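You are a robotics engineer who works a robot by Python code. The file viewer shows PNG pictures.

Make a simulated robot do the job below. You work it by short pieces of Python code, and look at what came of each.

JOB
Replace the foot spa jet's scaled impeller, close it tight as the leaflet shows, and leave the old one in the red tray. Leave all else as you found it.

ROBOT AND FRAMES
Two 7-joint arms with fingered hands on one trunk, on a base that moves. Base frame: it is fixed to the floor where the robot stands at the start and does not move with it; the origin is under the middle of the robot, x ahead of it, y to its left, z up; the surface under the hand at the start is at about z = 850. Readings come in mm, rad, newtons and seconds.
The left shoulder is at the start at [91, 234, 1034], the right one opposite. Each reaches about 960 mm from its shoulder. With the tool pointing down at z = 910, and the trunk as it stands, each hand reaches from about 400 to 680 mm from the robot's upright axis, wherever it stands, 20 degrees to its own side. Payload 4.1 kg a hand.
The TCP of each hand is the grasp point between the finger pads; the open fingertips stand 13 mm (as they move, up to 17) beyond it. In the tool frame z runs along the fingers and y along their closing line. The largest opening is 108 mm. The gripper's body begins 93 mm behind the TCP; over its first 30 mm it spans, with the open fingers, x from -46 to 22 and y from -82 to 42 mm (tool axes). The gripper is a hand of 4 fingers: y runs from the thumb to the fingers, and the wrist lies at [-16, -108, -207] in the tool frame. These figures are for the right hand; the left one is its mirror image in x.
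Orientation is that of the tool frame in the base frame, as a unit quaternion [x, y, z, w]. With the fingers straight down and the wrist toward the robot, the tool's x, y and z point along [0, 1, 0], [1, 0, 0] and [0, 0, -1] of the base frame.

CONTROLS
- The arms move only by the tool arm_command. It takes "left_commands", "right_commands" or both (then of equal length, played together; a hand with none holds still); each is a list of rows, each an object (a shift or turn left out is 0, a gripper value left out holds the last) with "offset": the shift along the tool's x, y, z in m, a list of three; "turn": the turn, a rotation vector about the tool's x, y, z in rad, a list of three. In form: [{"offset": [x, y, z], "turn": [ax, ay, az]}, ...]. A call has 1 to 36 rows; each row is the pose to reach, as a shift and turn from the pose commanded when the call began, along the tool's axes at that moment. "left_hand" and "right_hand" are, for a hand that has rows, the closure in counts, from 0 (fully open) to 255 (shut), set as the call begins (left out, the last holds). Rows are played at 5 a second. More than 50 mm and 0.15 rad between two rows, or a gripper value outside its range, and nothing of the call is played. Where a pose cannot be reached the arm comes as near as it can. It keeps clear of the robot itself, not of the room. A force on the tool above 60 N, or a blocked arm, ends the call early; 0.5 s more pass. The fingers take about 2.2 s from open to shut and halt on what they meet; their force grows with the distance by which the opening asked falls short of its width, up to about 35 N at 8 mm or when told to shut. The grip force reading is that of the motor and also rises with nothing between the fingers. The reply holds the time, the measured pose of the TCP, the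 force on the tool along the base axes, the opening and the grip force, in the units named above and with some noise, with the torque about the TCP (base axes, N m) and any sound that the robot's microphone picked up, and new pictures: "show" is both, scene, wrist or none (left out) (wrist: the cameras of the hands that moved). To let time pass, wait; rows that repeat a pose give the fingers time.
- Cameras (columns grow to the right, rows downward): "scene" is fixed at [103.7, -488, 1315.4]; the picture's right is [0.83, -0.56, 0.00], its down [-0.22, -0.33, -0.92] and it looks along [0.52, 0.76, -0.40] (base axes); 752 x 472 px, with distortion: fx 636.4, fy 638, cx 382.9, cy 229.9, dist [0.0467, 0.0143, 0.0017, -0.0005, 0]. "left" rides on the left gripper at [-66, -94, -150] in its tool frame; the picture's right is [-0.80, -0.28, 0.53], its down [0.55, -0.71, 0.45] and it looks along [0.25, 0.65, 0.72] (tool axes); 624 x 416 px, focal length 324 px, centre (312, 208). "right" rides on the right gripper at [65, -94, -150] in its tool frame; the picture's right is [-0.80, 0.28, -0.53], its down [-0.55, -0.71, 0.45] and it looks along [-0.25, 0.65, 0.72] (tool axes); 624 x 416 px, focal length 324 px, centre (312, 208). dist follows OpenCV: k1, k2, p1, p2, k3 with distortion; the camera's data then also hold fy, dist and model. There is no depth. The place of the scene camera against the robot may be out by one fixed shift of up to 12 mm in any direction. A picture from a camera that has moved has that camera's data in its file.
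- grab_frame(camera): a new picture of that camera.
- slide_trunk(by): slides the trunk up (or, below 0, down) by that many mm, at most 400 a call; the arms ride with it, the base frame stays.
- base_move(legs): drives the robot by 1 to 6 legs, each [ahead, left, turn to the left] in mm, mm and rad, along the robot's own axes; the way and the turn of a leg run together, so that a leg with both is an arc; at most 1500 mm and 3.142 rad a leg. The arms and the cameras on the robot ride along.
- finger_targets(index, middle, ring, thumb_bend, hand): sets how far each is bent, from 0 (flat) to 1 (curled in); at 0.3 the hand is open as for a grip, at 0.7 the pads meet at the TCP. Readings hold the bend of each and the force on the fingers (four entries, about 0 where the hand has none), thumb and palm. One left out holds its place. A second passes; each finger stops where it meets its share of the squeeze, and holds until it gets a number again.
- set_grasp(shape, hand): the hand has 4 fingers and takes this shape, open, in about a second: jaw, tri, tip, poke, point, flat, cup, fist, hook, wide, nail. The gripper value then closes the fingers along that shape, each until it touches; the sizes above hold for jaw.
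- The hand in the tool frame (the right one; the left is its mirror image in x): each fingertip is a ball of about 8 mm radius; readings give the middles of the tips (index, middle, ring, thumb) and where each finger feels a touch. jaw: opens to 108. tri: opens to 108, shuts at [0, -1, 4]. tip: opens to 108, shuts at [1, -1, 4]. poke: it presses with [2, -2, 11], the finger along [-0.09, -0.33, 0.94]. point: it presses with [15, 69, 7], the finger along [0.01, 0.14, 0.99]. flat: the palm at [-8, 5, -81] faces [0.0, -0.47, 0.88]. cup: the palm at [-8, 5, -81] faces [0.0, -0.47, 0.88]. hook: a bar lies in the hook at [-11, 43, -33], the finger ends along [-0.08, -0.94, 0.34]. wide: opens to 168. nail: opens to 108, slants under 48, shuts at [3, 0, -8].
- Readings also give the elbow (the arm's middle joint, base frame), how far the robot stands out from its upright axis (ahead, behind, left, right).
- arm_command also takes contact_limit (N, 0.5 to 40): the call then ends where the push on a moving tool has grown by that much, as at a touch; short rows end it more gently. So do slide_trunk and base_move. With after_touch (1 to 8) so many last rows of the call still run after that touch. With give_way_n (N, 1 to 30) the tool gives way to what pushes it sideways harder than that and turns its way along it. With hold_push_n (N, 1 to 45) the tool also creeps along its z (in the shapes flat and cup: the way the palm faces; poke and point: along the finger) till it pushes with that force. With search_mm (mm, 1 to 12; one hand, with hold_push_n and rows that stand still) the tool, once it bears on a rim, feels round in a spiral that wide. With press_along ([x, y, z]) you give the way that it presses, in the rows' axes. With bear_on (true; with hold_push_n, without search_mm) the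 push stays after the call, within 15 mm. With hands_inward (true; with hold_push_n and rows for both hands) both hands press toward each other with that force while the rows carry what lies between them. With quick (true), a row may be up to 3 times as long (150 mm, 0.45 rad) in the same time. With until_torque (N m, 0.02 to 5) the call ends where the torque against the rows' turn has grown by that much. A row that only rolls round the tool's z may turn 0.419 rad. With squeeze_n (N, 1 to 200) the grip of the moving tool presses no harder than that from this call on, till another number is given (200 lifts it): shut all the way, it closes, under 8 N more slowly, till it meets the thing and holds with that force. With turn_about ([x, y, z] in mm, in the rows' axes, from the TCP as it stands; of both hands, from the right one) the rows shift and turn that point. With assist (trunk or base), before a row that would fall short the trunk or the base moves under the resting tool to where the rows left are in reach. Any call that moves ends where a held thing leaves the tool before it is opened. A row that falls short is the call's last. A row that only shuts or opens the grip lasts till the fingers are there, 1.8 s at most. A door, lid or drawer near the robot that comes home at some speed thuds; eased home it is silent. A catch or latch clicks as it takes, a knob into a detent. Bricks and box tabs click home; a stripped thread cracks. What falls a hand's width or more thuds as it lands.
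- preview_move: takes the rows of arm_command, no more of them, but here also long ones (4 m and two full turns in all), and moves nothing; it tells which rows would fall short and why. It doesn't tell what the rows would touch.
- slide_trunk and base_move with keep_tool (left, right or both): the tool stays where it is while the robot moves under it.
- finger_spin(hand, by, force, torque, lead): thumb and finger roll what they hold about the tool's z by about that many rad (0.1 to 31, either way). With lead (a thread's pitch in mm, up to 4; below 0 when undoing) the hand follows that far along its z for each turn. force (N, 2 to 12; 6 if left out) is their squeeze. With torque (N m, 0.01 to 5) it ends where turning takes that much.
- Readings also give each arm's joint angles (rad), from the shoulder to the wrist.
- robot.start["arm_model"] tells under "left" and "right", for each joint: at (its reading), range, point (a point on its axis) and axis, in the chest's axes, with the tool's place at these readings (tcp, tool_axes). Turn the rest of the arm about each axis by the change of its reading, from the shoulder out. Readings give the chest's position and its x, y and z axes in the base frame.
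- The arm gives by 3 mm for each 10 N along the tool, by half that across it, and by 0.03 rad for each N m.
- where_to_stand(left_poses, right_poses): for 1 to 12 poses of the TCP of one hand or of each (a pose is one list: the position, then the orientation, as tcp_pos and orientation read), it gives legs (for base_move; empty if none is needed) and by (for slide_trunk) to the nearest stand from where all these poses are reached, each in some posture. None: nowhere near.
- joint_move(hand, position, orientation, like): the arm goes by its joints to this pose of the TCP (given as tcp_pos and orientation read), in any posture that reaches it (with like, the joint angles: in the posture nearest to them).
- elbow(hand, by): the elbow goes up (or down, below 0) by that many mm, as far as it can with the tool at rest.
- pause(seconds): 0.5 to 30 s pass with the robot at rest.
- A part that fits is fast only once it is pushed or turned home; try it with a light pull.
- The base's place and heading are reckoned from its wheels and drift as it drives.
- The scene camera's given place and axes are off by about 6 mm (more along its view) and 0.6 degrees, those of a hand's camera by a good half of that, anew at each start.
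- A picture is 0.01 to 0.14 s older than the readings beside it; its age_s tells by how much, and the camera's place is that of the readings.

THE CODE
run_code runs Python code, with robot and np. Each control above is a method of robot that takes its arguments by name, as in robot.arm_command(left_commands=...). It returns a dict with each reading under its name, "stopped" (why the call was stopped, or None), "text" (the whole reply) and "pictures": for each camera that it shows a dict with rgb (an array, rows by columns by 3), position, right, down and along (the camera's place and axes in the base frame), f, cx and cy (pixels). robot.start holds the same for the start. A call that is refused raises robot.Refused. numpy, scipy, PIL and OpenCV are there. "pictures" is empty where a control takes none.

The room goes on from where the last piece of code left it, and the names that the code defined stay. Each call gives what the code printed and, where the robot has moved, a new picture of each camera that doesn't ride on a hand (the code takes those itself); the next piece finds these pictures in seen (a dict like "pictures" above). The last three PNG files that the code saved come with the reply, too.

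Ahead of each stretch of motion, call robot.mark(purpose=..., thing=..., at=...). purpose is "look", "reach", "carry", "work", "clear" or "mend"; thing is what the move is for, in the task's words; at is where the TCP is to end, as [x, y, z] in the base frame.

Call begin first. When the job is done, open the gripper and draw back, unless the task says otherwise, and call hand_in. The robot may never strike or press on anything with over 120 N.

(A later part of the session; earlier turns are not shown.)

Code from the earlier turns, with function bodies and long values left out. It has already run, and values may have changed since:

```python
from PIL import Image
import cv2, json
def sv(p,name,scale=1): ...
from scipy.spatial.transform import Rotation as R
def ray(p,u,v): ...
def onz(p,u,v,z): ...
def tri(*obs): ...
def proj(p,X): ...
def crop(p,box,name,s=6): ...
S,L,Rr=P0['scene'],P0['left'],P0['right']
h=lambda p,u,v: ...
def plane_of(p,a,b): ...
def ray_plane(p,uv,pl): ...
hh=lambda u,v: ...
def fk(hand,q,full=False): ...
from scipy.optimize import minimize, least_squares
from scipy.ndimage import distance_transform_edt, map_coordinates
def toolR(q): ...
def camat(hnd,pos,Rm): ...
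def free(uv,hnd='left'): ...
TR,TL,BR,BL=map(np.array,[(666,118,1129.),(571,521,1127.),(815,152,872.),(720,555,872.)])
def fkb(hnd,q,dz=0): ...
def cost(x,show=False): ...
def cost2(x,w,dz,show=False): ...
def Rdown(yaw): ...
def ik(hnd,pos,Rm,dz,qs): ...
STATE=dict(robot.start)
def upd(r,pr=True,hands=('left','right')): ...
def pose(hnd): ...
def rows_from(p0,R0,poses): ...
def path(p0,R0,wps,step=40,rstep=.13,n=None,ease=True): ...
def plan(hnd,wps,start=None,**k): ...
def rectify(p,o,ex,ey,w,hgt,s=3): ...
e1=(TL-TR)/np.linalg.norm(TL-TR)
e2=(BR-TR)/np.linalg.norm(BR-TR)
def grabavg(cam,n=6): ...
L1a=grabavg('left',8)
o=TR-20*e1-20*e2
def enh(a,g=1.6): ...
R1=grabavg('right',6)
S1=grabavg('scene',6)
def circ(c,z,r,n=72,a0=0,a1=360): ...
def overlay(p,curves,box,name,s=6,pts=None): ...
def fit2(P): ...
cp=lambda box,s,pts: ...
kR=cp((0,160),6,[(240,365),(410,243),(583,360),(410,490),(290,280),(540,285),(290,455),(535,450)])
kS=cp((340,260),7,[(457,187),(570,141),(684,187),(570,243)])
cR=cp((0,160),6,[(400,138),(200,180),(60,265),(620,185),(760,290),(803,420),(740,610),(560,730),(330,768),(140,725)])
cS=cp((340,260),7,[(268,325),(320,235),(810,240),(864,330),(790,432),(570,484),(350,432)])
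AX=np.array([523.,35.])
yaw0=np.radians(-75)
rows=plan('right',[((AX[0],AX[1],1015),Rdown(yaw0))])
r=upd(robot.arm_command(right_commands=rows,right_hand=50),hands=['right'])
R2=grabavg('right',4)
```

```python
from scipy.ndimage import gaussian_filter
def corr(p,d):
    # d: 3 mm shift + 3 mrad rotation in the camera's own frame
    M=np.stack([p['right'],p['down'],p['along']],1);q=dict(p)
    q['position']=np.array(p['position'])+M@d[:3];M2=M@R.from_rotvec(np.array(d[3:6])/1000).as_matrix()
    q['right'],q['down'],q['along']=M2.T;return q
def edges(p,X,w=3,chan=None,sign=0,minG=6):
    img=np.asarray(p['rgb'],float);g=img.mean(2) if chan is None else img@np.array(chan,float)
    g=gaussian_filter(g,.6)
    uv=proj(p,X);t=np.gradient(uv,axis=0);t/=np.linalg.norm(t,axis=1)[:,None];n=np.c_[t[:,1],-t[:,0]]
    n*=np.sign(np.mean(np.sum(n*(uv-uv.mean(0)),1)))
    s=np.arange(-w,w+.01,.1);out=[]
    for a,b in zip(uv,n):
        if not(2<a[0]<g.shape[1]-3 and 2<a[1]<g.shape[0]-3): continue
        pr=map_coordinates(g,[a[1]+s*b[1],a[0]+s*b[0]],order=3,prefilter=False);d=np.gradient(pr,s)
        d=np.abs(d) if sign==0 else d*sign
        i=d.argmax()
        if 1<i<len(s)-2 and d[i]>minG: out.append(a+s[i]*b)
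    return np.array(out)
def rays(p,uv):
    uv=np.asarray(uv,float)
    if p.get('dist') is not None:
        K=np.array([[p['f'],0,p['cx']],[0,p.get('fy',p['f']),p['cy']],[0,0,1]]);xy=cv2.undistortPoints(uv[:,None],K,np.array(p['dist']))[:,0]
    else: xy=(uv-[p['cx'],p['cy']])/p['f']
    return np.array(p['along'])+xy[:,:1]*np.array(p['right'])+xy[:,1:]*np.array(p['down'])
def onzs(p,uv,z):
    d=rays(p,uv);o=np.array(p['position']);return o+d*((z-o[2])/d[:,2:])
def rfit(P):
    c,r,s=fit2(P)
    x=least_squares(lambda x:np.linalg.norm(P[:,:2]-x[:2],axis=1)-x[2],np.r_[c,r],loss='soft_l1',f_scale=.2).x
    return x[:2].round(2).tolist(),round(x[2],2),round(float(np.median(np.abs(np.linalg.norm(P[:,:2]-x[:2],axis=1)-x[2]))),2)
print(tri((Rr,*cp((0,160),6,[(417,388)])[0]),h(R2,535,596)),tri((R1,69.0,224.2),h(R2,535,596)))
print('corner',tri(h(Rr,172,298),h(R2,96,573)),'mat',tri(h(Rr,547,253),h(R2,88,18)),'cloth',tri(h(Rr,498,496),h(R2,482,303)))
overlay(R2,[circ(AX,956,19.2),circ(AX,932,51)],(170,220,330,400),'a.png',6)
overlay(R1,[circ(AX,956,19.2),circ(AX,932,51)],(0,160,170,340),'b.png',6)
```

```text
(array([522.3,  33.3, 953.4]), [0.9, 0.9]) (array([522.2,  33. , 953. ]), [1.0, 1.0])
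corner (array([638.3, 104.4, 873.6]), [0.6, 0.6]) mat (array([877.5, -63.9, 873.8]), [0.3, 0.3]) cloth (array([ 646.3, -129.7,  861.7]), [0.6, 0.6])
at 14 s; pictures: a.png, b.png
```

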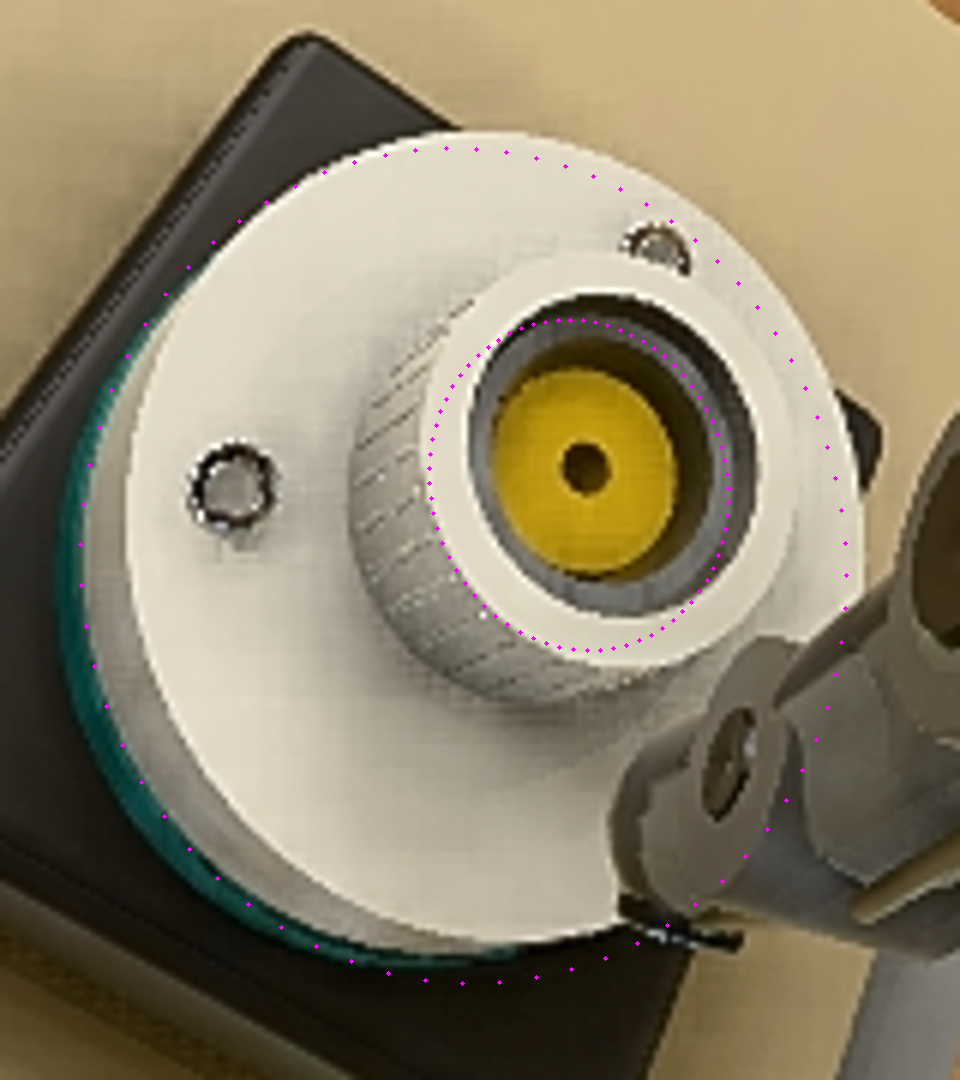

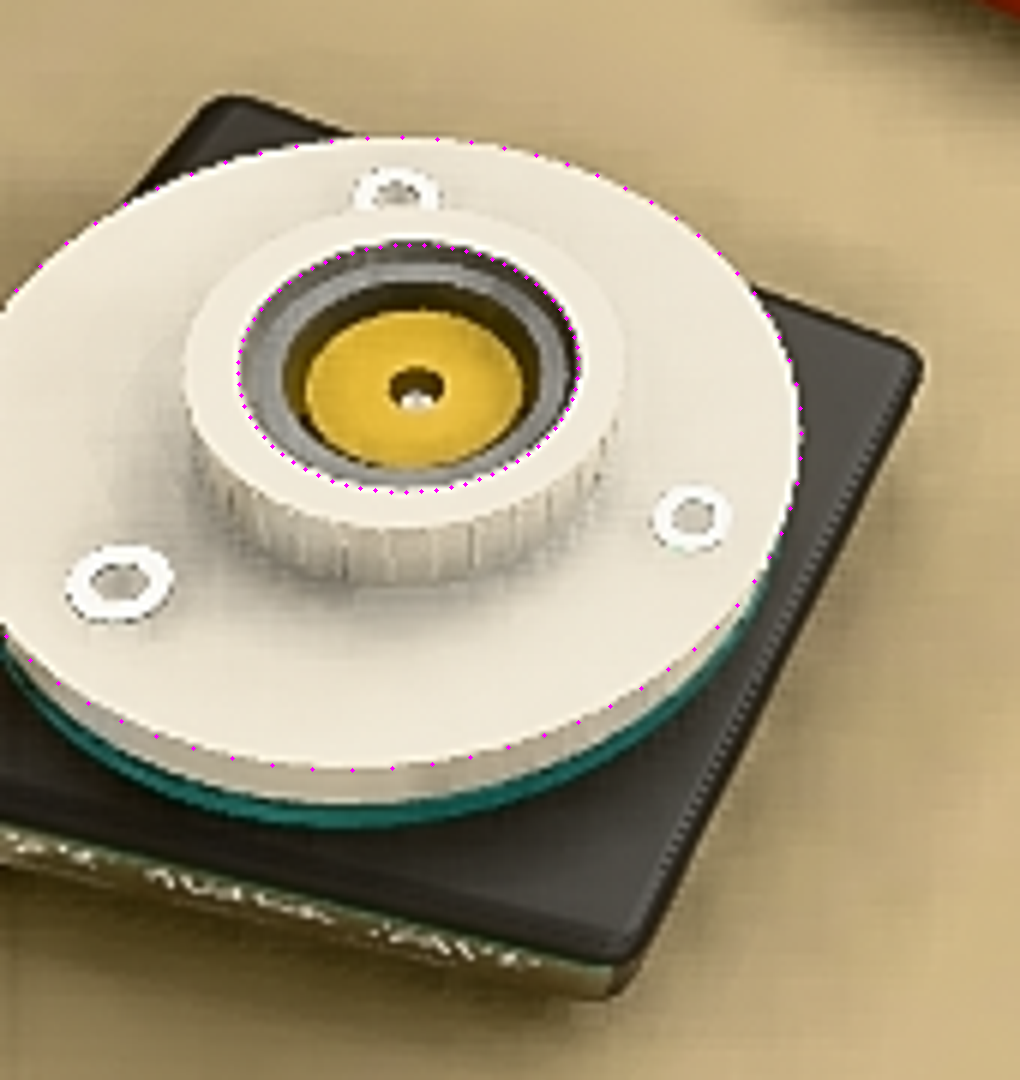

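```python
def tips_world(hnd):
    p,Rm=pose(hnd);return p+np.array(STATE[hnd+'_fingertips'])@Rm.T
def sph(p,c,r=8,n=30):
    d=c-p['position'];d/=np.linalg.norm(d);a=np.cross(d,[0,0,1]);a/=np.linalg.norm(a);b=np.cross(d,a)
    t=np.linspace(0,2*np.pi,n,endpoint=False);return c+r*(np.cos(t)[:,None]*a+np.sin(t)[:,None]*b)
T2=tips_world('right')
overlay(R2,[sph(R2,t) for t in T2],(255,170,375,390),'a.png',6)
overlay(S1 if 0 else seen['scene'],[sph(S1,t) for t in T2],(370,180,490,280),'b.png',9)
S2=grabavg('scene',4)
E={}
E['R2k']=edges(R2,circ((521.3,33),961.5,18.6),4,sign=1);E['R2c']=edges(R2,circ((521.3,33),937,50.2,120),3,sign=-1,minG=8)
E['R1k']=edges(R1,circ(AX,956,19.2),2,sign=1);E['R1c']=edges(R1,circ(AX,932,51,120),2,sign=-1,minG=8)
overlay(R2,[],(170,220,330,400),'c.png',6,pts=np.vstack([E['R2k'],E['R2c']]))
for z in (956,960,964): print(z,rfit(onzs(R1,E['R1k'],z)),rfit(onzs(R2,E['R2k'],z)))
for z in (932,936,940): print(z,rfit(onzs(R1,E['R1c'],z)),rfit(onzs(R2,E['R2c'],z)))
```

```text
956 ([523.47, 35.26], np.float64(19.19), 0.08) ([521.97, 29.28], np.float64(19.19), 0.05)
960 ([522.03, 34.1], np.float64(18.94), 0.08) ([522.74, 31.44], np.float64(18.82), 0.05)
964 ([520.58, 32.95], np.float64(18.7), 0.08) ([523.51, 33.6], np.float64(18.46), 0.05)
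932 ([523.21, 35.1], np.float64(50.8), 0.09) ([522.17, 29.85], np.float64(50.61), 0.17)
936 ([521.87, 34.03], np.float64(50.19), 0.09) ([522.85, 31.78], np.float64(49.75), 0.17)
940 ([520.54, 32.96], np.float64(49.59), 0.08) ([523.54, 33.72], np.float64(48.88), 0.17)
at 14 s; pictures: a.png, b.png, c.png
```

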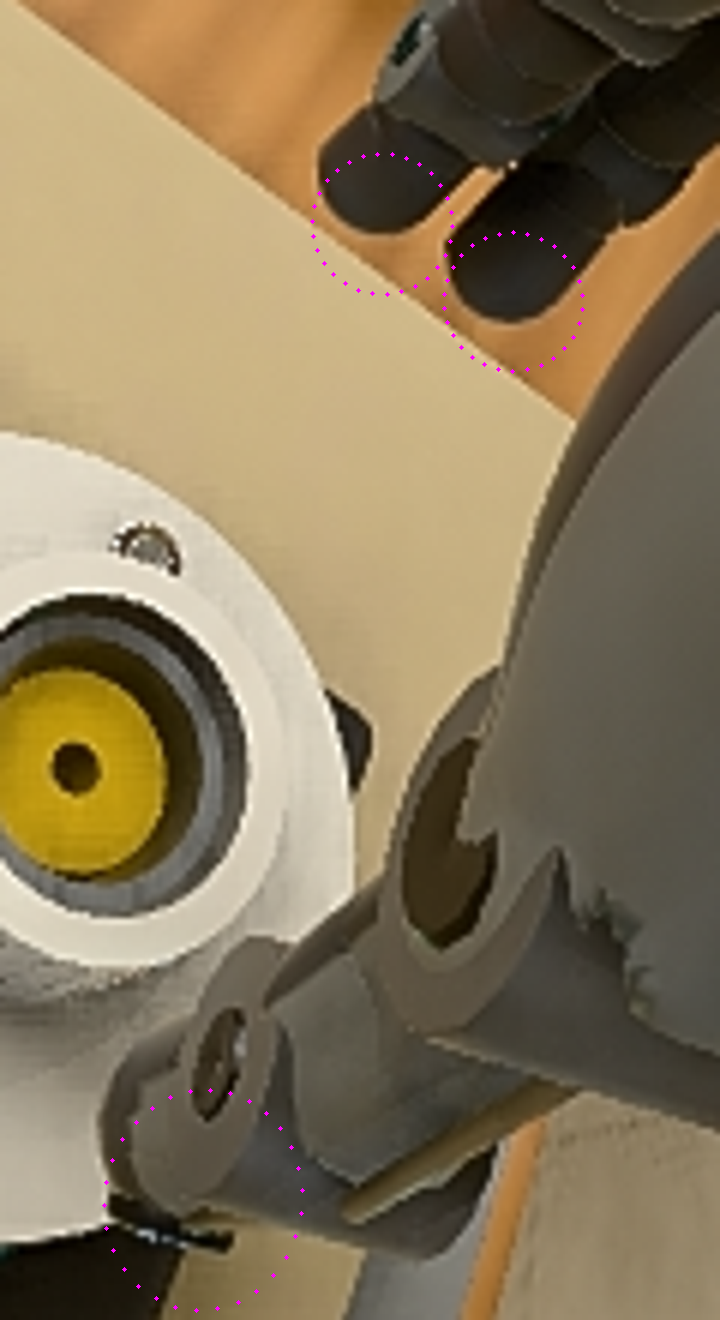

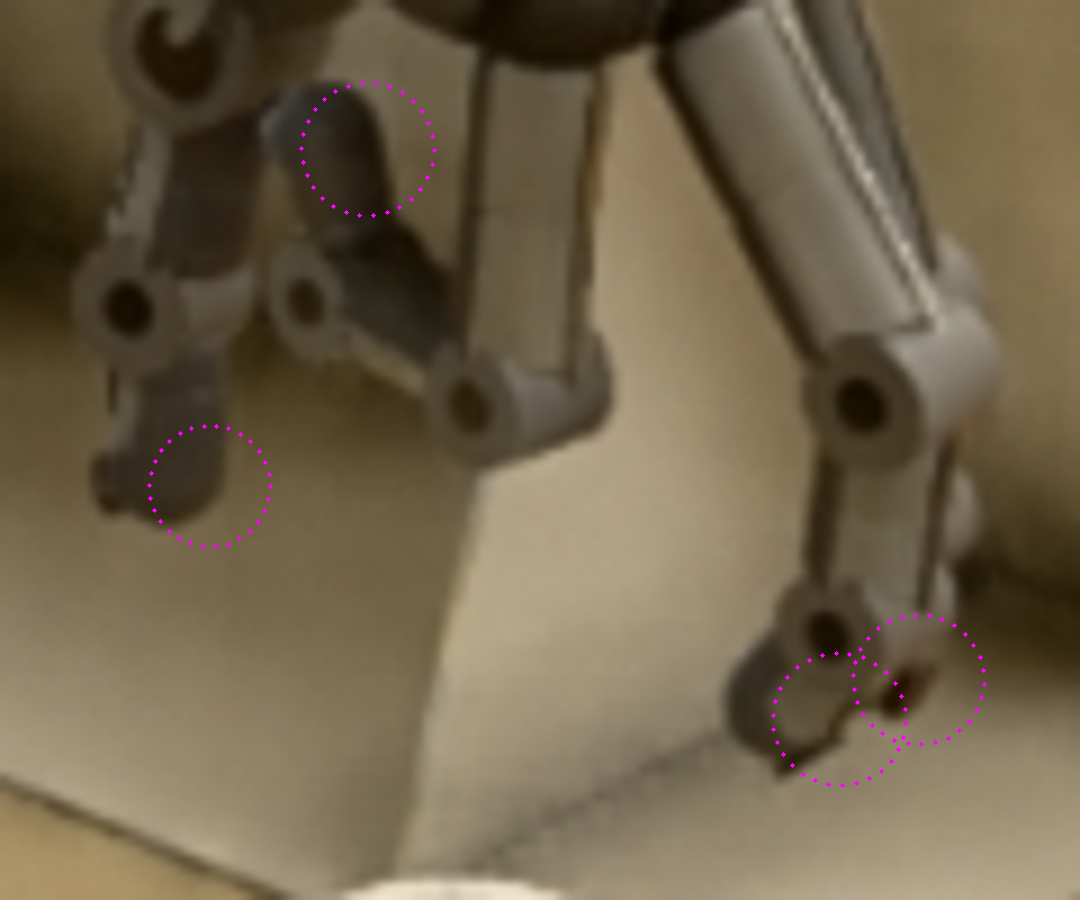

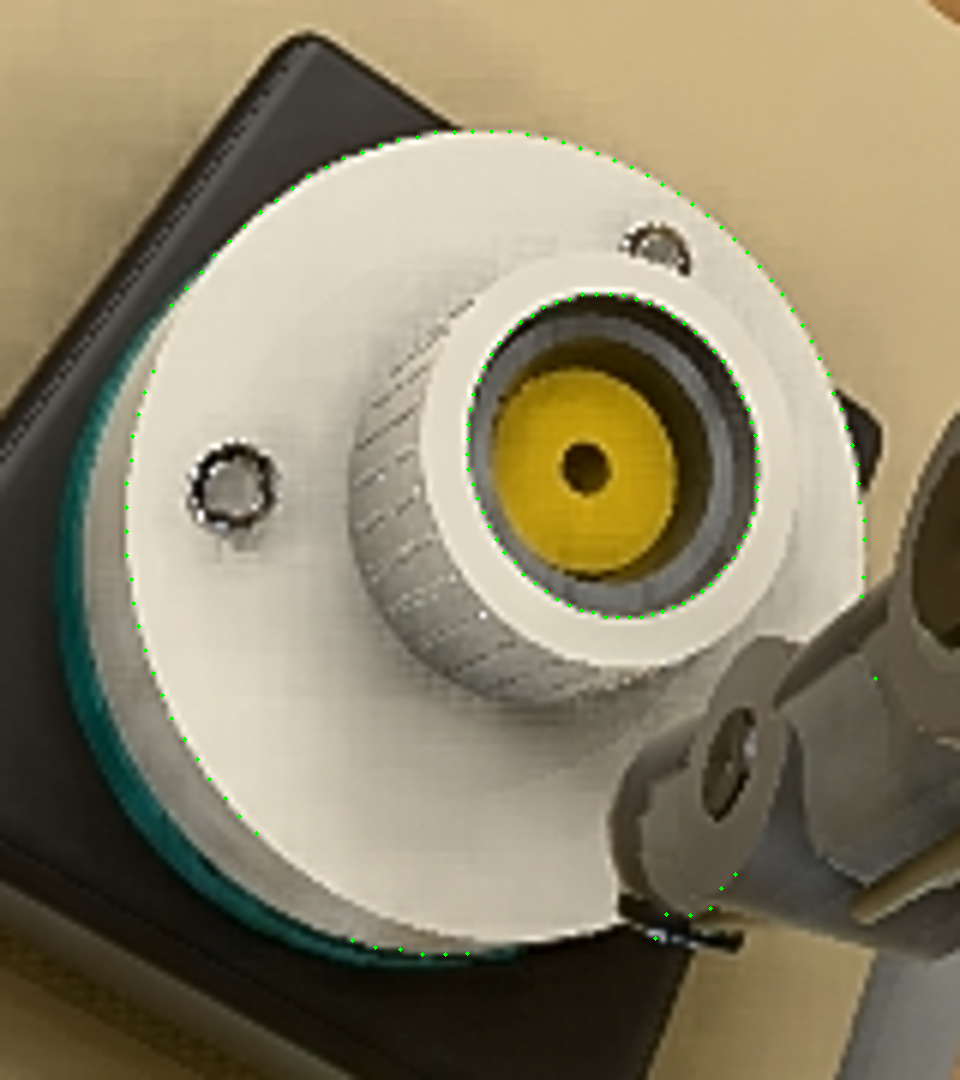

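```python
AX=np.array([522.,33.])
CMD={}
def go(hnd,wps,hand=None,pr=True,step=40,rstep=.13,n=None,ease=True,hold=0,start=None,**kw):
    p0,R0=start or CMD.get(hnd) or pose(hnd)
    ps=path(p0,R0,wps,step=step,rstep=rstep,n=n,ease=ease);ps+= [ps[-1]]*hold
    a={hnd+'_commands':rows_from(p0,R0,ps)}
    if hand is not None: a[hnd+'_hand']=int(hand)
    r=upd(robot.arm_command(**a,**kw),pr,[hnd])
    free_=not r['stopped'] and not any(k in kw for k in('hold_push_n','give_way_n'))
    CMD[hnd]=ps[-1] if free_ else None
    return r
def grip(hnd,c,n=1,pr=True,**kw):
    r=upd(robot.arm_command(**{hnd+'_commands':[dict(offset=[0,0,0],turn=[0,0,0])]*n,hnd+'_hand':int(c)},**kw),pr,[hnd])
    if pr: print('  tips',r[hnd+'_fingertips'],'ff',r[hnd+'_finger forces'])
    return r
def yawof(hnd):
    y=pose(hnd)[1][:,1];return np.degrees(np.arctan2(y[1],y[0]))
def P(z,yaw,xy=None):
    xy=AX if xy is None else xy;return (np.array([xy[0],xy[1],z],float),Rdown(np.radians(yaw)))
CMD['right']=(np.array([523,35,1015.]),Rdown(yaw0))
robot.mark(purpose='reach',thing="the jet's cover",at=[522,33,954])
r=go('right',[P(954,-75)],hand=90,step=25)
R3=grabavg('right',3)
r=grip('right',255,3)
R4=grabavg('right',3);sv(R4,'r.png',2)
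print(r['text'])
```

```text
t 15.5 stopped: None
  right [521.6, 32.2, 953.8] [0.991, 0.131, 0.001, 0.0] F [0.5, -0.5, 0.2] T [0.01, -0.01, 0.03] open 63.0 grip 0.0 q [1.717, 0.225, -1.761, 1.415, -1.592, 1.705, -0.34]
   right joints allow a turn about the tool's z of [3.665, -4.363]
t 17.5 stopped: None
  right [521.5, 32.7, 954.0] [0.991, 0.132, 0.001, 0.0] F [-0.7, -1.2, -0.7] T [0.1, 0.01, 0.04] open 36.4 grip 35.0 q [1.717, 0.223, -1.761, 1.415, -1.593, 1.703, -0.342]
   left_mean force [0.05, 0.08, -0.05]
   right_mean force [-0.36, -0.25, 0.01]
   right_touch [[7.0, 22.0, 3.7], [-9.1, 23.5, 4.0], None, [-2.9, -25.9, 3.5]]
   right joints allow a turn about the tool's z of [3.665, -4.363]
  tips [[10.4, 26.2, 4.9], [-10.8, 27.0, 3.9], [-27.2, -7.2, -65.6], [-3.8, -31.1, 3.3]] ff [15.1, 15.4, 0.0, 0.1, 32.1, 0.1]
time: 17.5
left_tcp_pos: [694.7, 294.8, 1233.2]
left_orientation: [-0.324, 0.9, -0.268, -0.119]
left_wrist_force: [-0.2, 1.1, 0.0]
left_mean force: [0.05, 0.08, -0.05]
left_ft_torque: [0.02, -0.01, -0.01]
left_opening: 107.7
left_grip_force: 0.0
left_shape: jaw
left_bend: [0.3, 0.3, 0.3, 0.3]
left_finger forces: [0.1, 0.1, 0.0, 0.0, 0.0, 0.0]
left_fingertips: [[-8.5, 60.9, 3.6], [9.9, 61.6, 5.2], [28.2, 62.4, -0.3], [7.3, -60.9, 2.1]]
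left_joint angles: [1.904, 0.862, -1.785, 0.937, 2.327, -1.974, 2.564]
left_elbow: [413.9, 369.6, 1448.2]
right_tcp_pos: [521.5, 32.7, 954.0]
right_orientation: [0.991, 0.132, 0.001, 0.0]
right_wrist_force: [-0.7, -1.2, -0.7]
right_mean force: [-0.36, -0.25, 0.01]
right_ft_torque: [0.1, 0.01, 0.04]
right_opening: 36.4
right_grip_force: 35.0
right_shape: tri
right_bend: [0.57, 0.56, 0.98, 0.55]
right_finger forces: [15.1, 15.4, 0.0, 0.1, 32.1, 0.1]
right_fingertips: [[10.4, 26.2, 4.9], [-10.8, 27.0, 3.9], [-27.2, -7.2, -65.6], [-3.8, -31.1, 3.3]]
right_touch: [[7.0, 22.0, 3.7], [-9.1, 23.5, 4.0], -, [-2.9, -25.9, 3.5]]
right_joint angles: [1.717, 0.223, -1.761, 1.415, -1.593, 1.703, -0.342]
right_elbow: [469.6, -162.0, 1320.1]
right joints allow a turn about the tool's z of: [3.665, -4.363]
trunk travel left (down, up): [-775.0, 165.0]
robot x, y, heading: [-1.2, -1.4, -0.0]
stands out: [841.0, 289.0, 453.0, 309.0]
chest position: [6.3, 1.7, 1266.9]
chest axes: [[1.0, 0.0001, -0.0048], [-0.0001, 1.0, -0.0015], [0.0048, 0.0015, 1.0]]
at 17 s; pictures: scene, r.png
```

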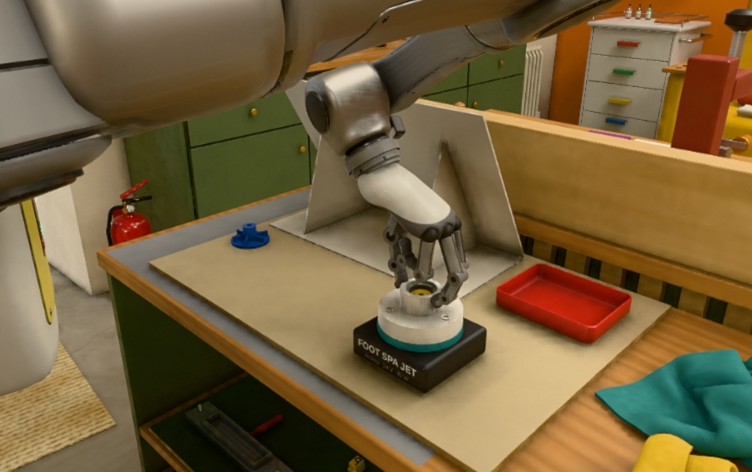

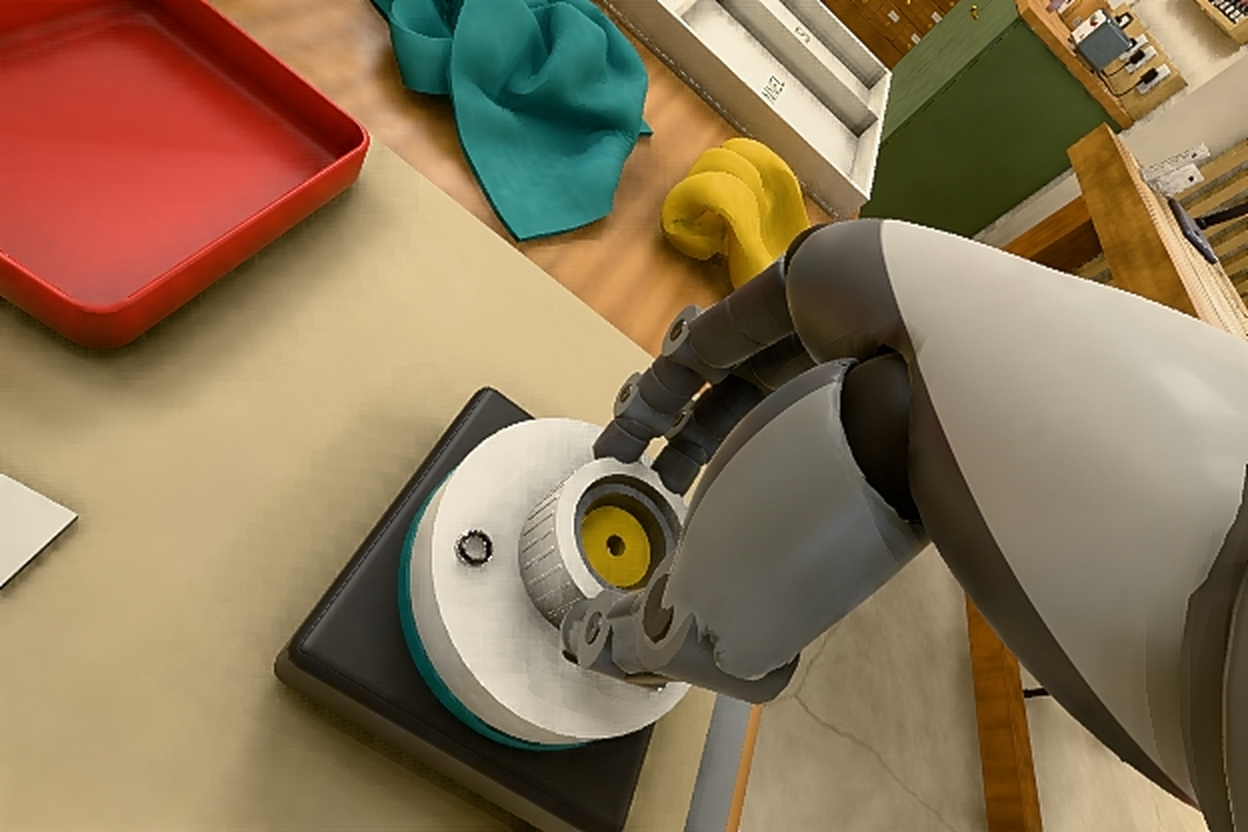

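```python
def circ3(T):
    return fit2(np.array(T)[[0,1,3]])
c,rr,_=circ3(STATE['right_fingertips']);print(c,rr)
def spin(hnd,ang,n,about=(0,0),rise=0,hand=None,pr=True,hold=0,**kw):
    # ang>0: anticlockwise seen from above; rise in mm over the whole turn
    p0,R0=CMD.get(hnd) or pose(hnd);cw=p0+R0@np.array([about[0],about[1],0.]);ps=[]
    for i in range(1,n+1):
        Rz=R.from_euler('z',ang*i/n).as_matrix();ps.append((cw+Rz@(p0-cw)+[0,0,rise*i/n],Rz@R0))
    ps+=[ps[-1]]*hold
    a={hnd+'_commands':rows_from(p0,R0,ps)}
    if hand is not None:a[hnd+'_hand']=int(hand)
    r=upd(robot.arm_command(**a,**kw),pr,[hnd])
    CMD[hnd]=ps[-1] if not r['stopped'] and 'hold_push_n' not in kw else None
    if pr: print('  yaw',round(yawof(hnd),1),'tips',r[hnd+'_fingertips'])
    return r
robot.mark(purpose='work',thing="the jet's cover",at=[522,33,954])
r=spin('right',np.radians(15),4,about=c,until_torque=1.5)
S3=grabavg('scene',3)
a=np.hstack([S1['rgb'][260:400,340:500],S3['rgb'][260:400,340:500]]);Image.fromarray(a).resize((1600,700),Image.BICUBIC).save('a.png')
```

```text
[-1.3 -1.3] 29.887148055615704
t 18.8 stopped: None
  right [520.5, 33.2, 953.5] [0.966, 0.258, -0.002, -0.002] F [-1.0, 1.9, 0.2] T [0.0, 0.0, 0.06] open 35.7 grip 26.4 q [1.763, 0.25, -1.789, 1.524, -1.681, 1.62, -0.483]
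   right_touch [[7.4, 20.9, 3.5], [-7.8, 21.8, 4.1], None, [-2.2, -26.0, 3.8]]
   right joints allow a turn about the tool's z of [3.84, -4.014]
  yaw -60.1 tips [[10.7, 24.7, 4.2], [-9.6, 27.3, 4.6], [-27.0, -4.5, -72.2], [-3.8, -31.1, 3.3]]
at 19 s; pictures: scene, a.png
```

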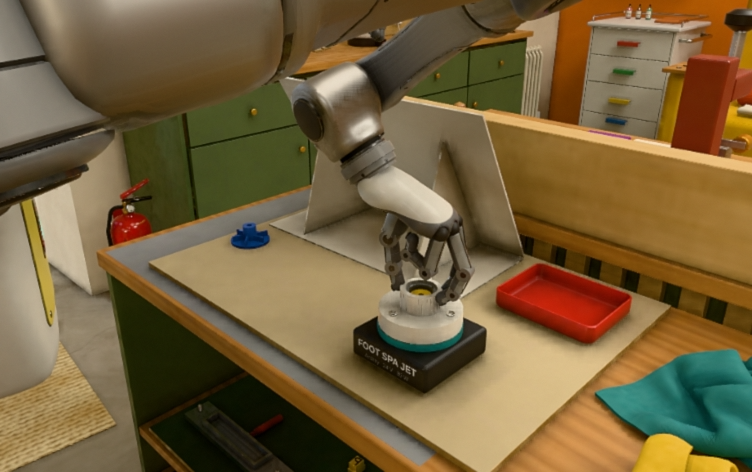

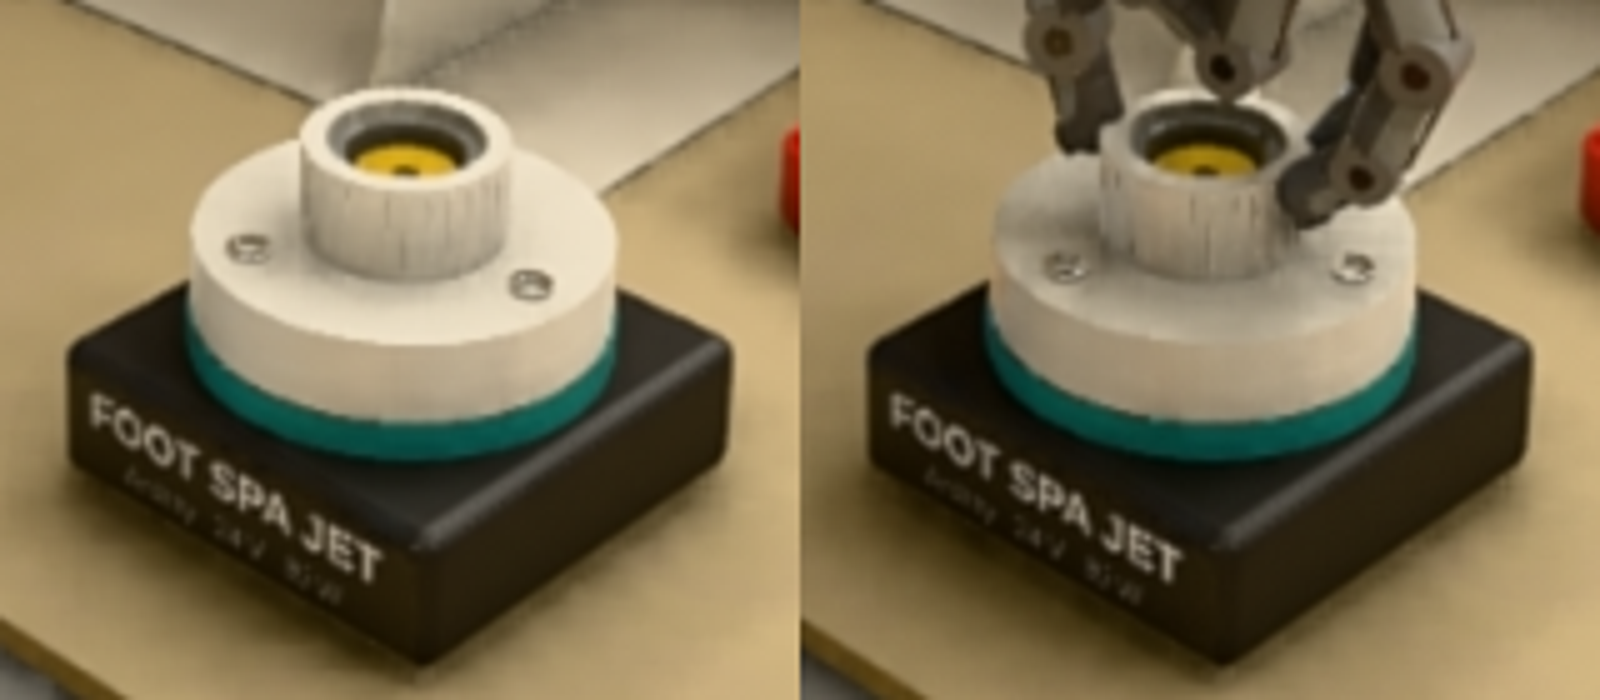

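```python
p0,R0=CMD['right']
for top in (60,90,120):
    ps=[P(955,y) for y in np.arange(-52,top+1,8)]
    print(top,robot.preview_move(right_commands=rows_from(p0,R0,ps))['text'])
q=np.array(STATE['right_joint angles'])
for y in range(-60,150,15):
    q,e=ik('right',*P(955,y),248,q);print(y,np.round(q,2).tolist(),round(e,1),fkb('right',q,248)[2][3])
```

```text
60 every row is in reach
right fingertips at the last pose, as now bent (base frame): [[524.0, 60.0, 951.0], [543.0, 52.0, 951.0], [542.0, 16.0, 1027.0], [508.0, 5.0, 952.0]]
90 every row is in reach
right fingertips at the last pose, as now bent (base frame): [[513.0, 59.0, 951.0], [533.0, 59.0, 951.0], [547.0, 26.0, 1027.0], [520.0, 2.0, 952.0]]
120 every row is in reach
right fingertips at the last pose, as now bent (base frame): [[501.0, 51.0, 951.0], [518.0, 62.0, 951.0], [546.0, 41.0, 1027.0], [537.0, 7.0, 952.0]]
-60 [1.76, 0.24, -1.79, 1.5, -1.69, 1.61, -0.51] 0.0 [ 465.9 -163.1 1337. ]
-45 [1.79, 0.28, -1.81, 1.61, -1.8, 1.52, -0.64] 0.0 [ 465.4 -172.4 1351.9]
-30 [1.81, 0.32, -1.83, 1.72, -1.91, 1.41, -0.77] 0.0 [ 464.7 -185.4 1365.9]
-15 [1.83, 0.37, -1.86, 1.81, -2.03, 1.29, -0.91] 0.0 [ 463.7 -201.8 1378.6]
0 [1.85, 0.43, -1.89, 1.88, -2.14, 1.14, -1.07] 0.0 [ 461.9 -221.  1389.8]
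15 [1.86, 0.48, -1.92, 1.92, -2.23, 0.96, -1.23] 0.0 [ 459.1 -240.6 1400.1]
30 [1.88, 0.53, -1.98, 1.93, -2.3, 0.75, -1.41] 0.0 [ 454.9 -255.2 1411.8]
45 [1.94, 0.54, -2.07, 1.91, -2.34, 0.49, -1.56] 0.0 [ 448.8 -254.6 1429.1]
60 [2.0, 0.5, -2.18, 1.86, -2.41, 0.21, -1.64] 0.0 [ 441.9 -236.  1448.3]
75 [2.04, 0.46, -2.26, 1.8, -2.54, -0.04, -1.69] 0.0 [ 438.4 -219.1 1455.8]
90 [2.04, 0.43, -2.29, 1.72, -2.68, -0.25, -1.75] 0.0 [ 438.9 -207.7 1453.5]
105 [2.03, 0.4, -2.29, 1.64, -2.81, -0.46, -1.82] 0.0 [ 441.6 -198.1 1445.6]
120 [2.03, 0.33, -2.32, 1.53, -2.84, -0.67, -1.97] 0.0 [ 442.  -175.2 1437.8]
135 [2.04, 0.24, -2.37, 1.42, -2.84, -0.88, -2.14] 0.0 [ 438.6 -142.6 1429.3]
at 19 s; pictures: scene
```

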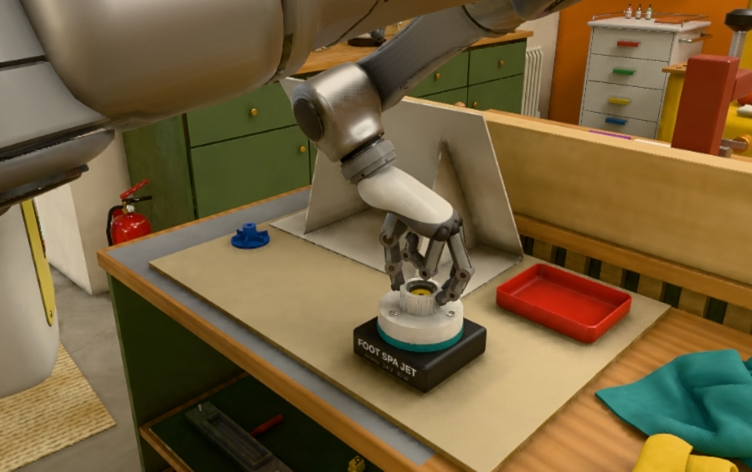

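```python
c,rr,_=circ3(STATE['right_fingertips']);print(c,rr)
robot.mark(purpose='work',thing="the jet's cover",at=[520,34,956])
r=spin('right',np.radians(155),20,about=(-1.0,-1.4),until_torque=0.7,hold_push_n=4,press_along=[0,0,-1])
print(r['text'][:300])
S4=grabavg('scene',3);R5=grabavg('right',3);sv(R5,'r.png',2)
a=np.hstack([S1['rgb'][260:400,340:500],S4['rgb'][260:400,340:500]]);Image.fromarray(a).resize((1600,700),Image.BICUBIC).save('a.png')
```

```text
[-3.  -1.5] 29.58132421694144
t 23.3 stopped: None
  right [515.9, 35.1, 955.8] [-0.043, 0.999, 0.0, 0.0] F [-6.9, 0.9, -4.5] T [0.0, 0.05, -0.07] open 33.9 grip 35.1 q [2.084, 0.386, -2.351, 1.702, -2.508, -0.353, -1.95]
   right_touch [[8.8, 20.7, 3.0], [-6.6, 21.1, 3.2], None, [-2.5, -26.9, 2.8]]
   right joints allow a turn about the tool's z of [6.283, -1.396]
  yaw 94.9 tips [[10.7, 24.7, 4.2], [-8.7, 25.9, 4.3], [-26.3, -3.6, -70.5], [-3.8, -31.1, 3.3]]
time: 23.3
left_tcp_pos: [694.8, 294.3, 1233.3]
left_orientation: [-0.324, 0.9, -0.268, -0.119]
left_wrist_force: [0.6, 0.2, 0.8]
left_ft_torque: [0.0, -0.01, 0.0]
left_opening: 107.7
left_grip_force: 0.2
left_shape: jaw
left_bend: [0.3, 0.3, 0.3, 0.3]
left_finger forces: [0.0, 0.0, 0.0, 0.0, 0.0, 0
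at 23 s; pictures: scene, r.png, a.png
```

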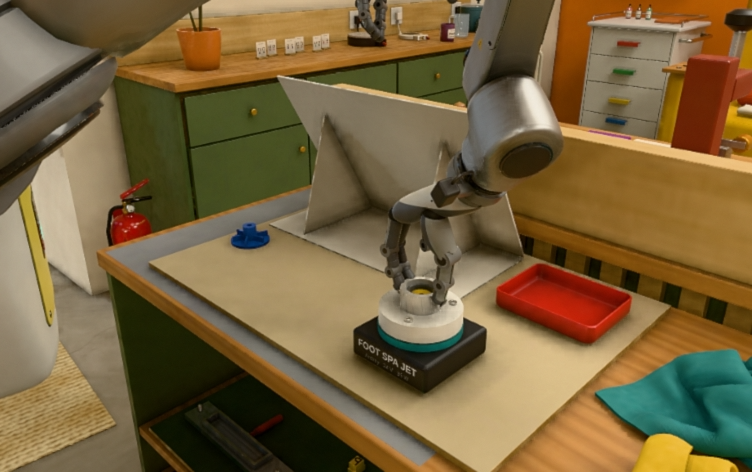

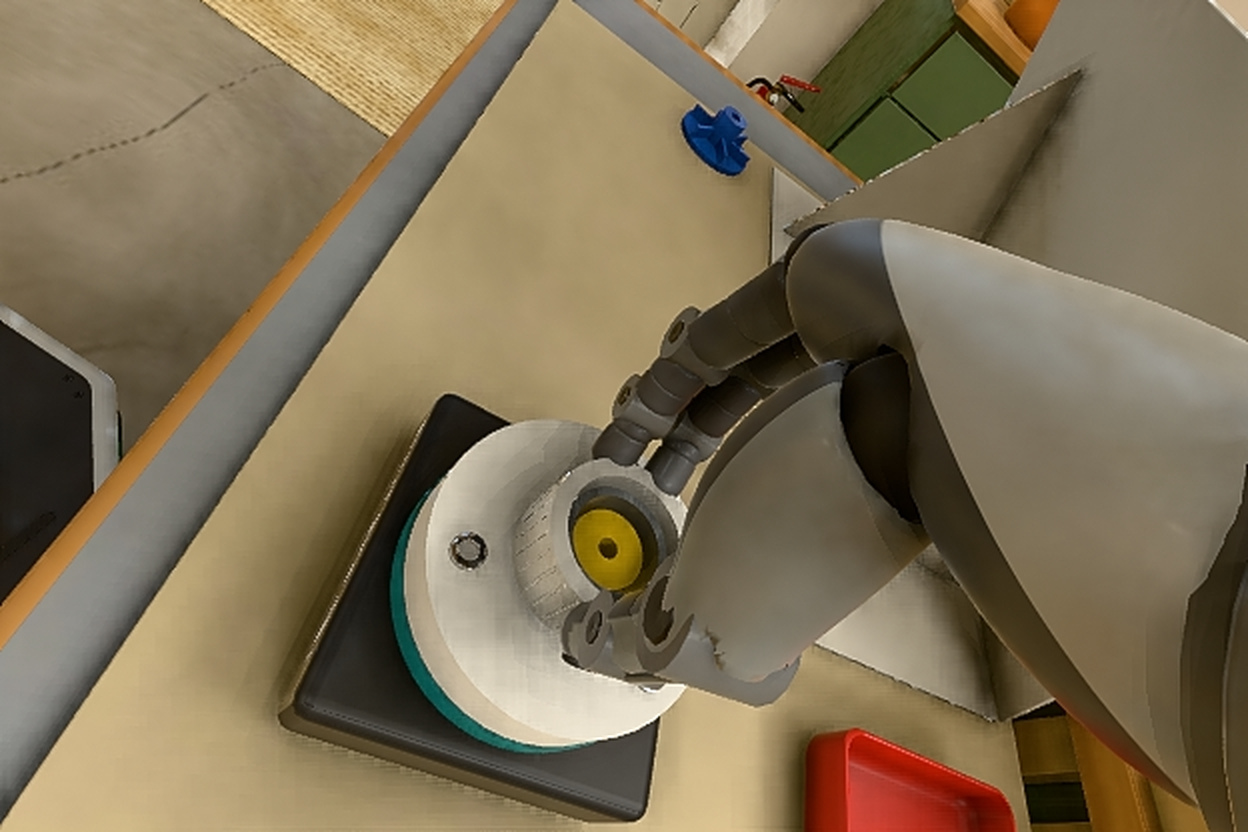

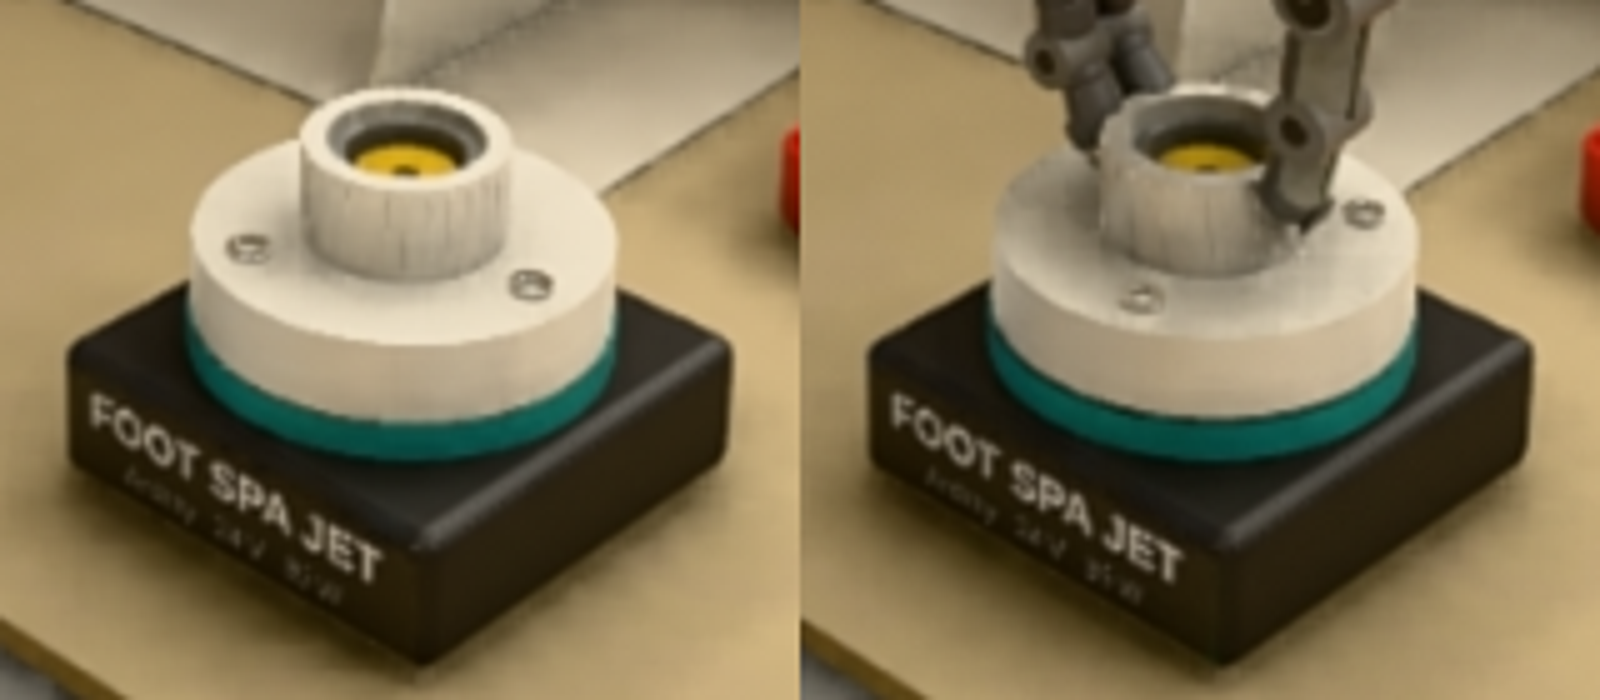

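```python
def sweep(hnd,xyz1,yaw1,dstep=.29,hand=None,lead=0,hold=0,pr=True,**kw):
    p0,R0=CMD.get(hnd) or pose(hnd);y0=np.degrees(np.arctan2(R0[1,1],R0[0,1]))
    n=int(np.ceil(abs(np.radians(yaw1-y0))/dstep))
    ps=[(p0,R0)]*lead+[(p0+(np.array(xyz1,float)-p0)*i/n,Rdown(np.radians(y0+(yaw1-y0)*i/n))) for i in range(1,n+1)]
    ps+=[ps[-1]]*hold
    rows=rows_from(p0,R0,ps)
    for i,rw in enumerate(rows):   # keep the turn continuous past 180 degrees
        if i and np.linalg.norm(np.array(rw['turn'])-rows[i-1]['turn'])>3:
            t=np.array(rw['turn']);a=np.linalg.norm(t);rw['turn']=(t/a*(a-2*np.pi)).tolist()
    a={hnd+'_commands':rows}
    if hand is not None:a[hnd+'_hand']=int(hand)
    r=upd(robot.arm_command(**a,**kw),pr,[hnd])
    CMD[hnd]=ps[-1] if not r['stopped'] and 'hold_push_n' not in kw else None
    if pr: print('  yaw',round(yawof(hnd),1),'tips',r[hnd+'_fingertips'])
    return r
robot.mark(purpose='work',thing="the jet's cover",at=[520,34,955])
try:
    r=sweep('right',(520.3,33.8,954.5),-82,hand=95,lead=1)
except robot.Refused as e:
    print('refused',e)
    r=sweep('right',(520.3,33.8,954.5),-82,dstep=.145,hand=95,lead=1)
R6=grabavg('right',3);sv(R6,'r.png',2)
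r=grip('right',255,1)
print(circ3(STATE['right_fingertips']))
```

```text
t 28.2 stopped: None
  right [523.2, 34.8, 957.5] [0.998, 0.068, 0.001, 0.001] F [0.2, 0.6, -0.3] T [-0.03, 0.01, 0.01] open 67.2 grip 0.2 q [1.702, 0.222, -1.731, 1.363, -1.548, 1.756, -0.274]
   right joints allow a turn about the tool's z of [3.491, -4.363]
  yaw -82.2 tips [[8.9, 41.3, 4.4], [-8.8, 42.3, 3.6], [-27.0, -7.4, -60.2], [-4.3, -42.1, 3.3]]
t 29.7 stopped: None
  right [523.4, 34.7, 957.5] [0.998, 0.07, 0.001, 0.0] F [-0.5, -0.1, 0.6] T [0.02, 0.02, 0.03] open 43.6 grip 34.7 q [1.702, 0.222, -1.731, 1.361, -1.55, 1.754, -0.279]
   left_mean force [-0.15, 0.07, -0.16]
   right_mean force [0.16, -0.38, -0.04]
   right_touch [[5.7, 21.6, 4.1], [-7.9, 25.2, 3.6], None, [-2.1, -24.8, 3.6]]
   right joints allow a turn about the tool's z of [3.491, -4.363]
  tips [[10.0, 25.8, 4.5], [-10.4, 29.5, 4.2], [-26.8, -7.0, -61.8], [-1.7, -30.2, 3.6]] ff [6.8, 8.0, 0.1, 0.0, 15.2, 0.0]
(array([-5.3, -0.2]), np.float64(30.17592450403417), np.float64(6.621150205174503e-14))
at 30 s; pictures: scene, r.png
```

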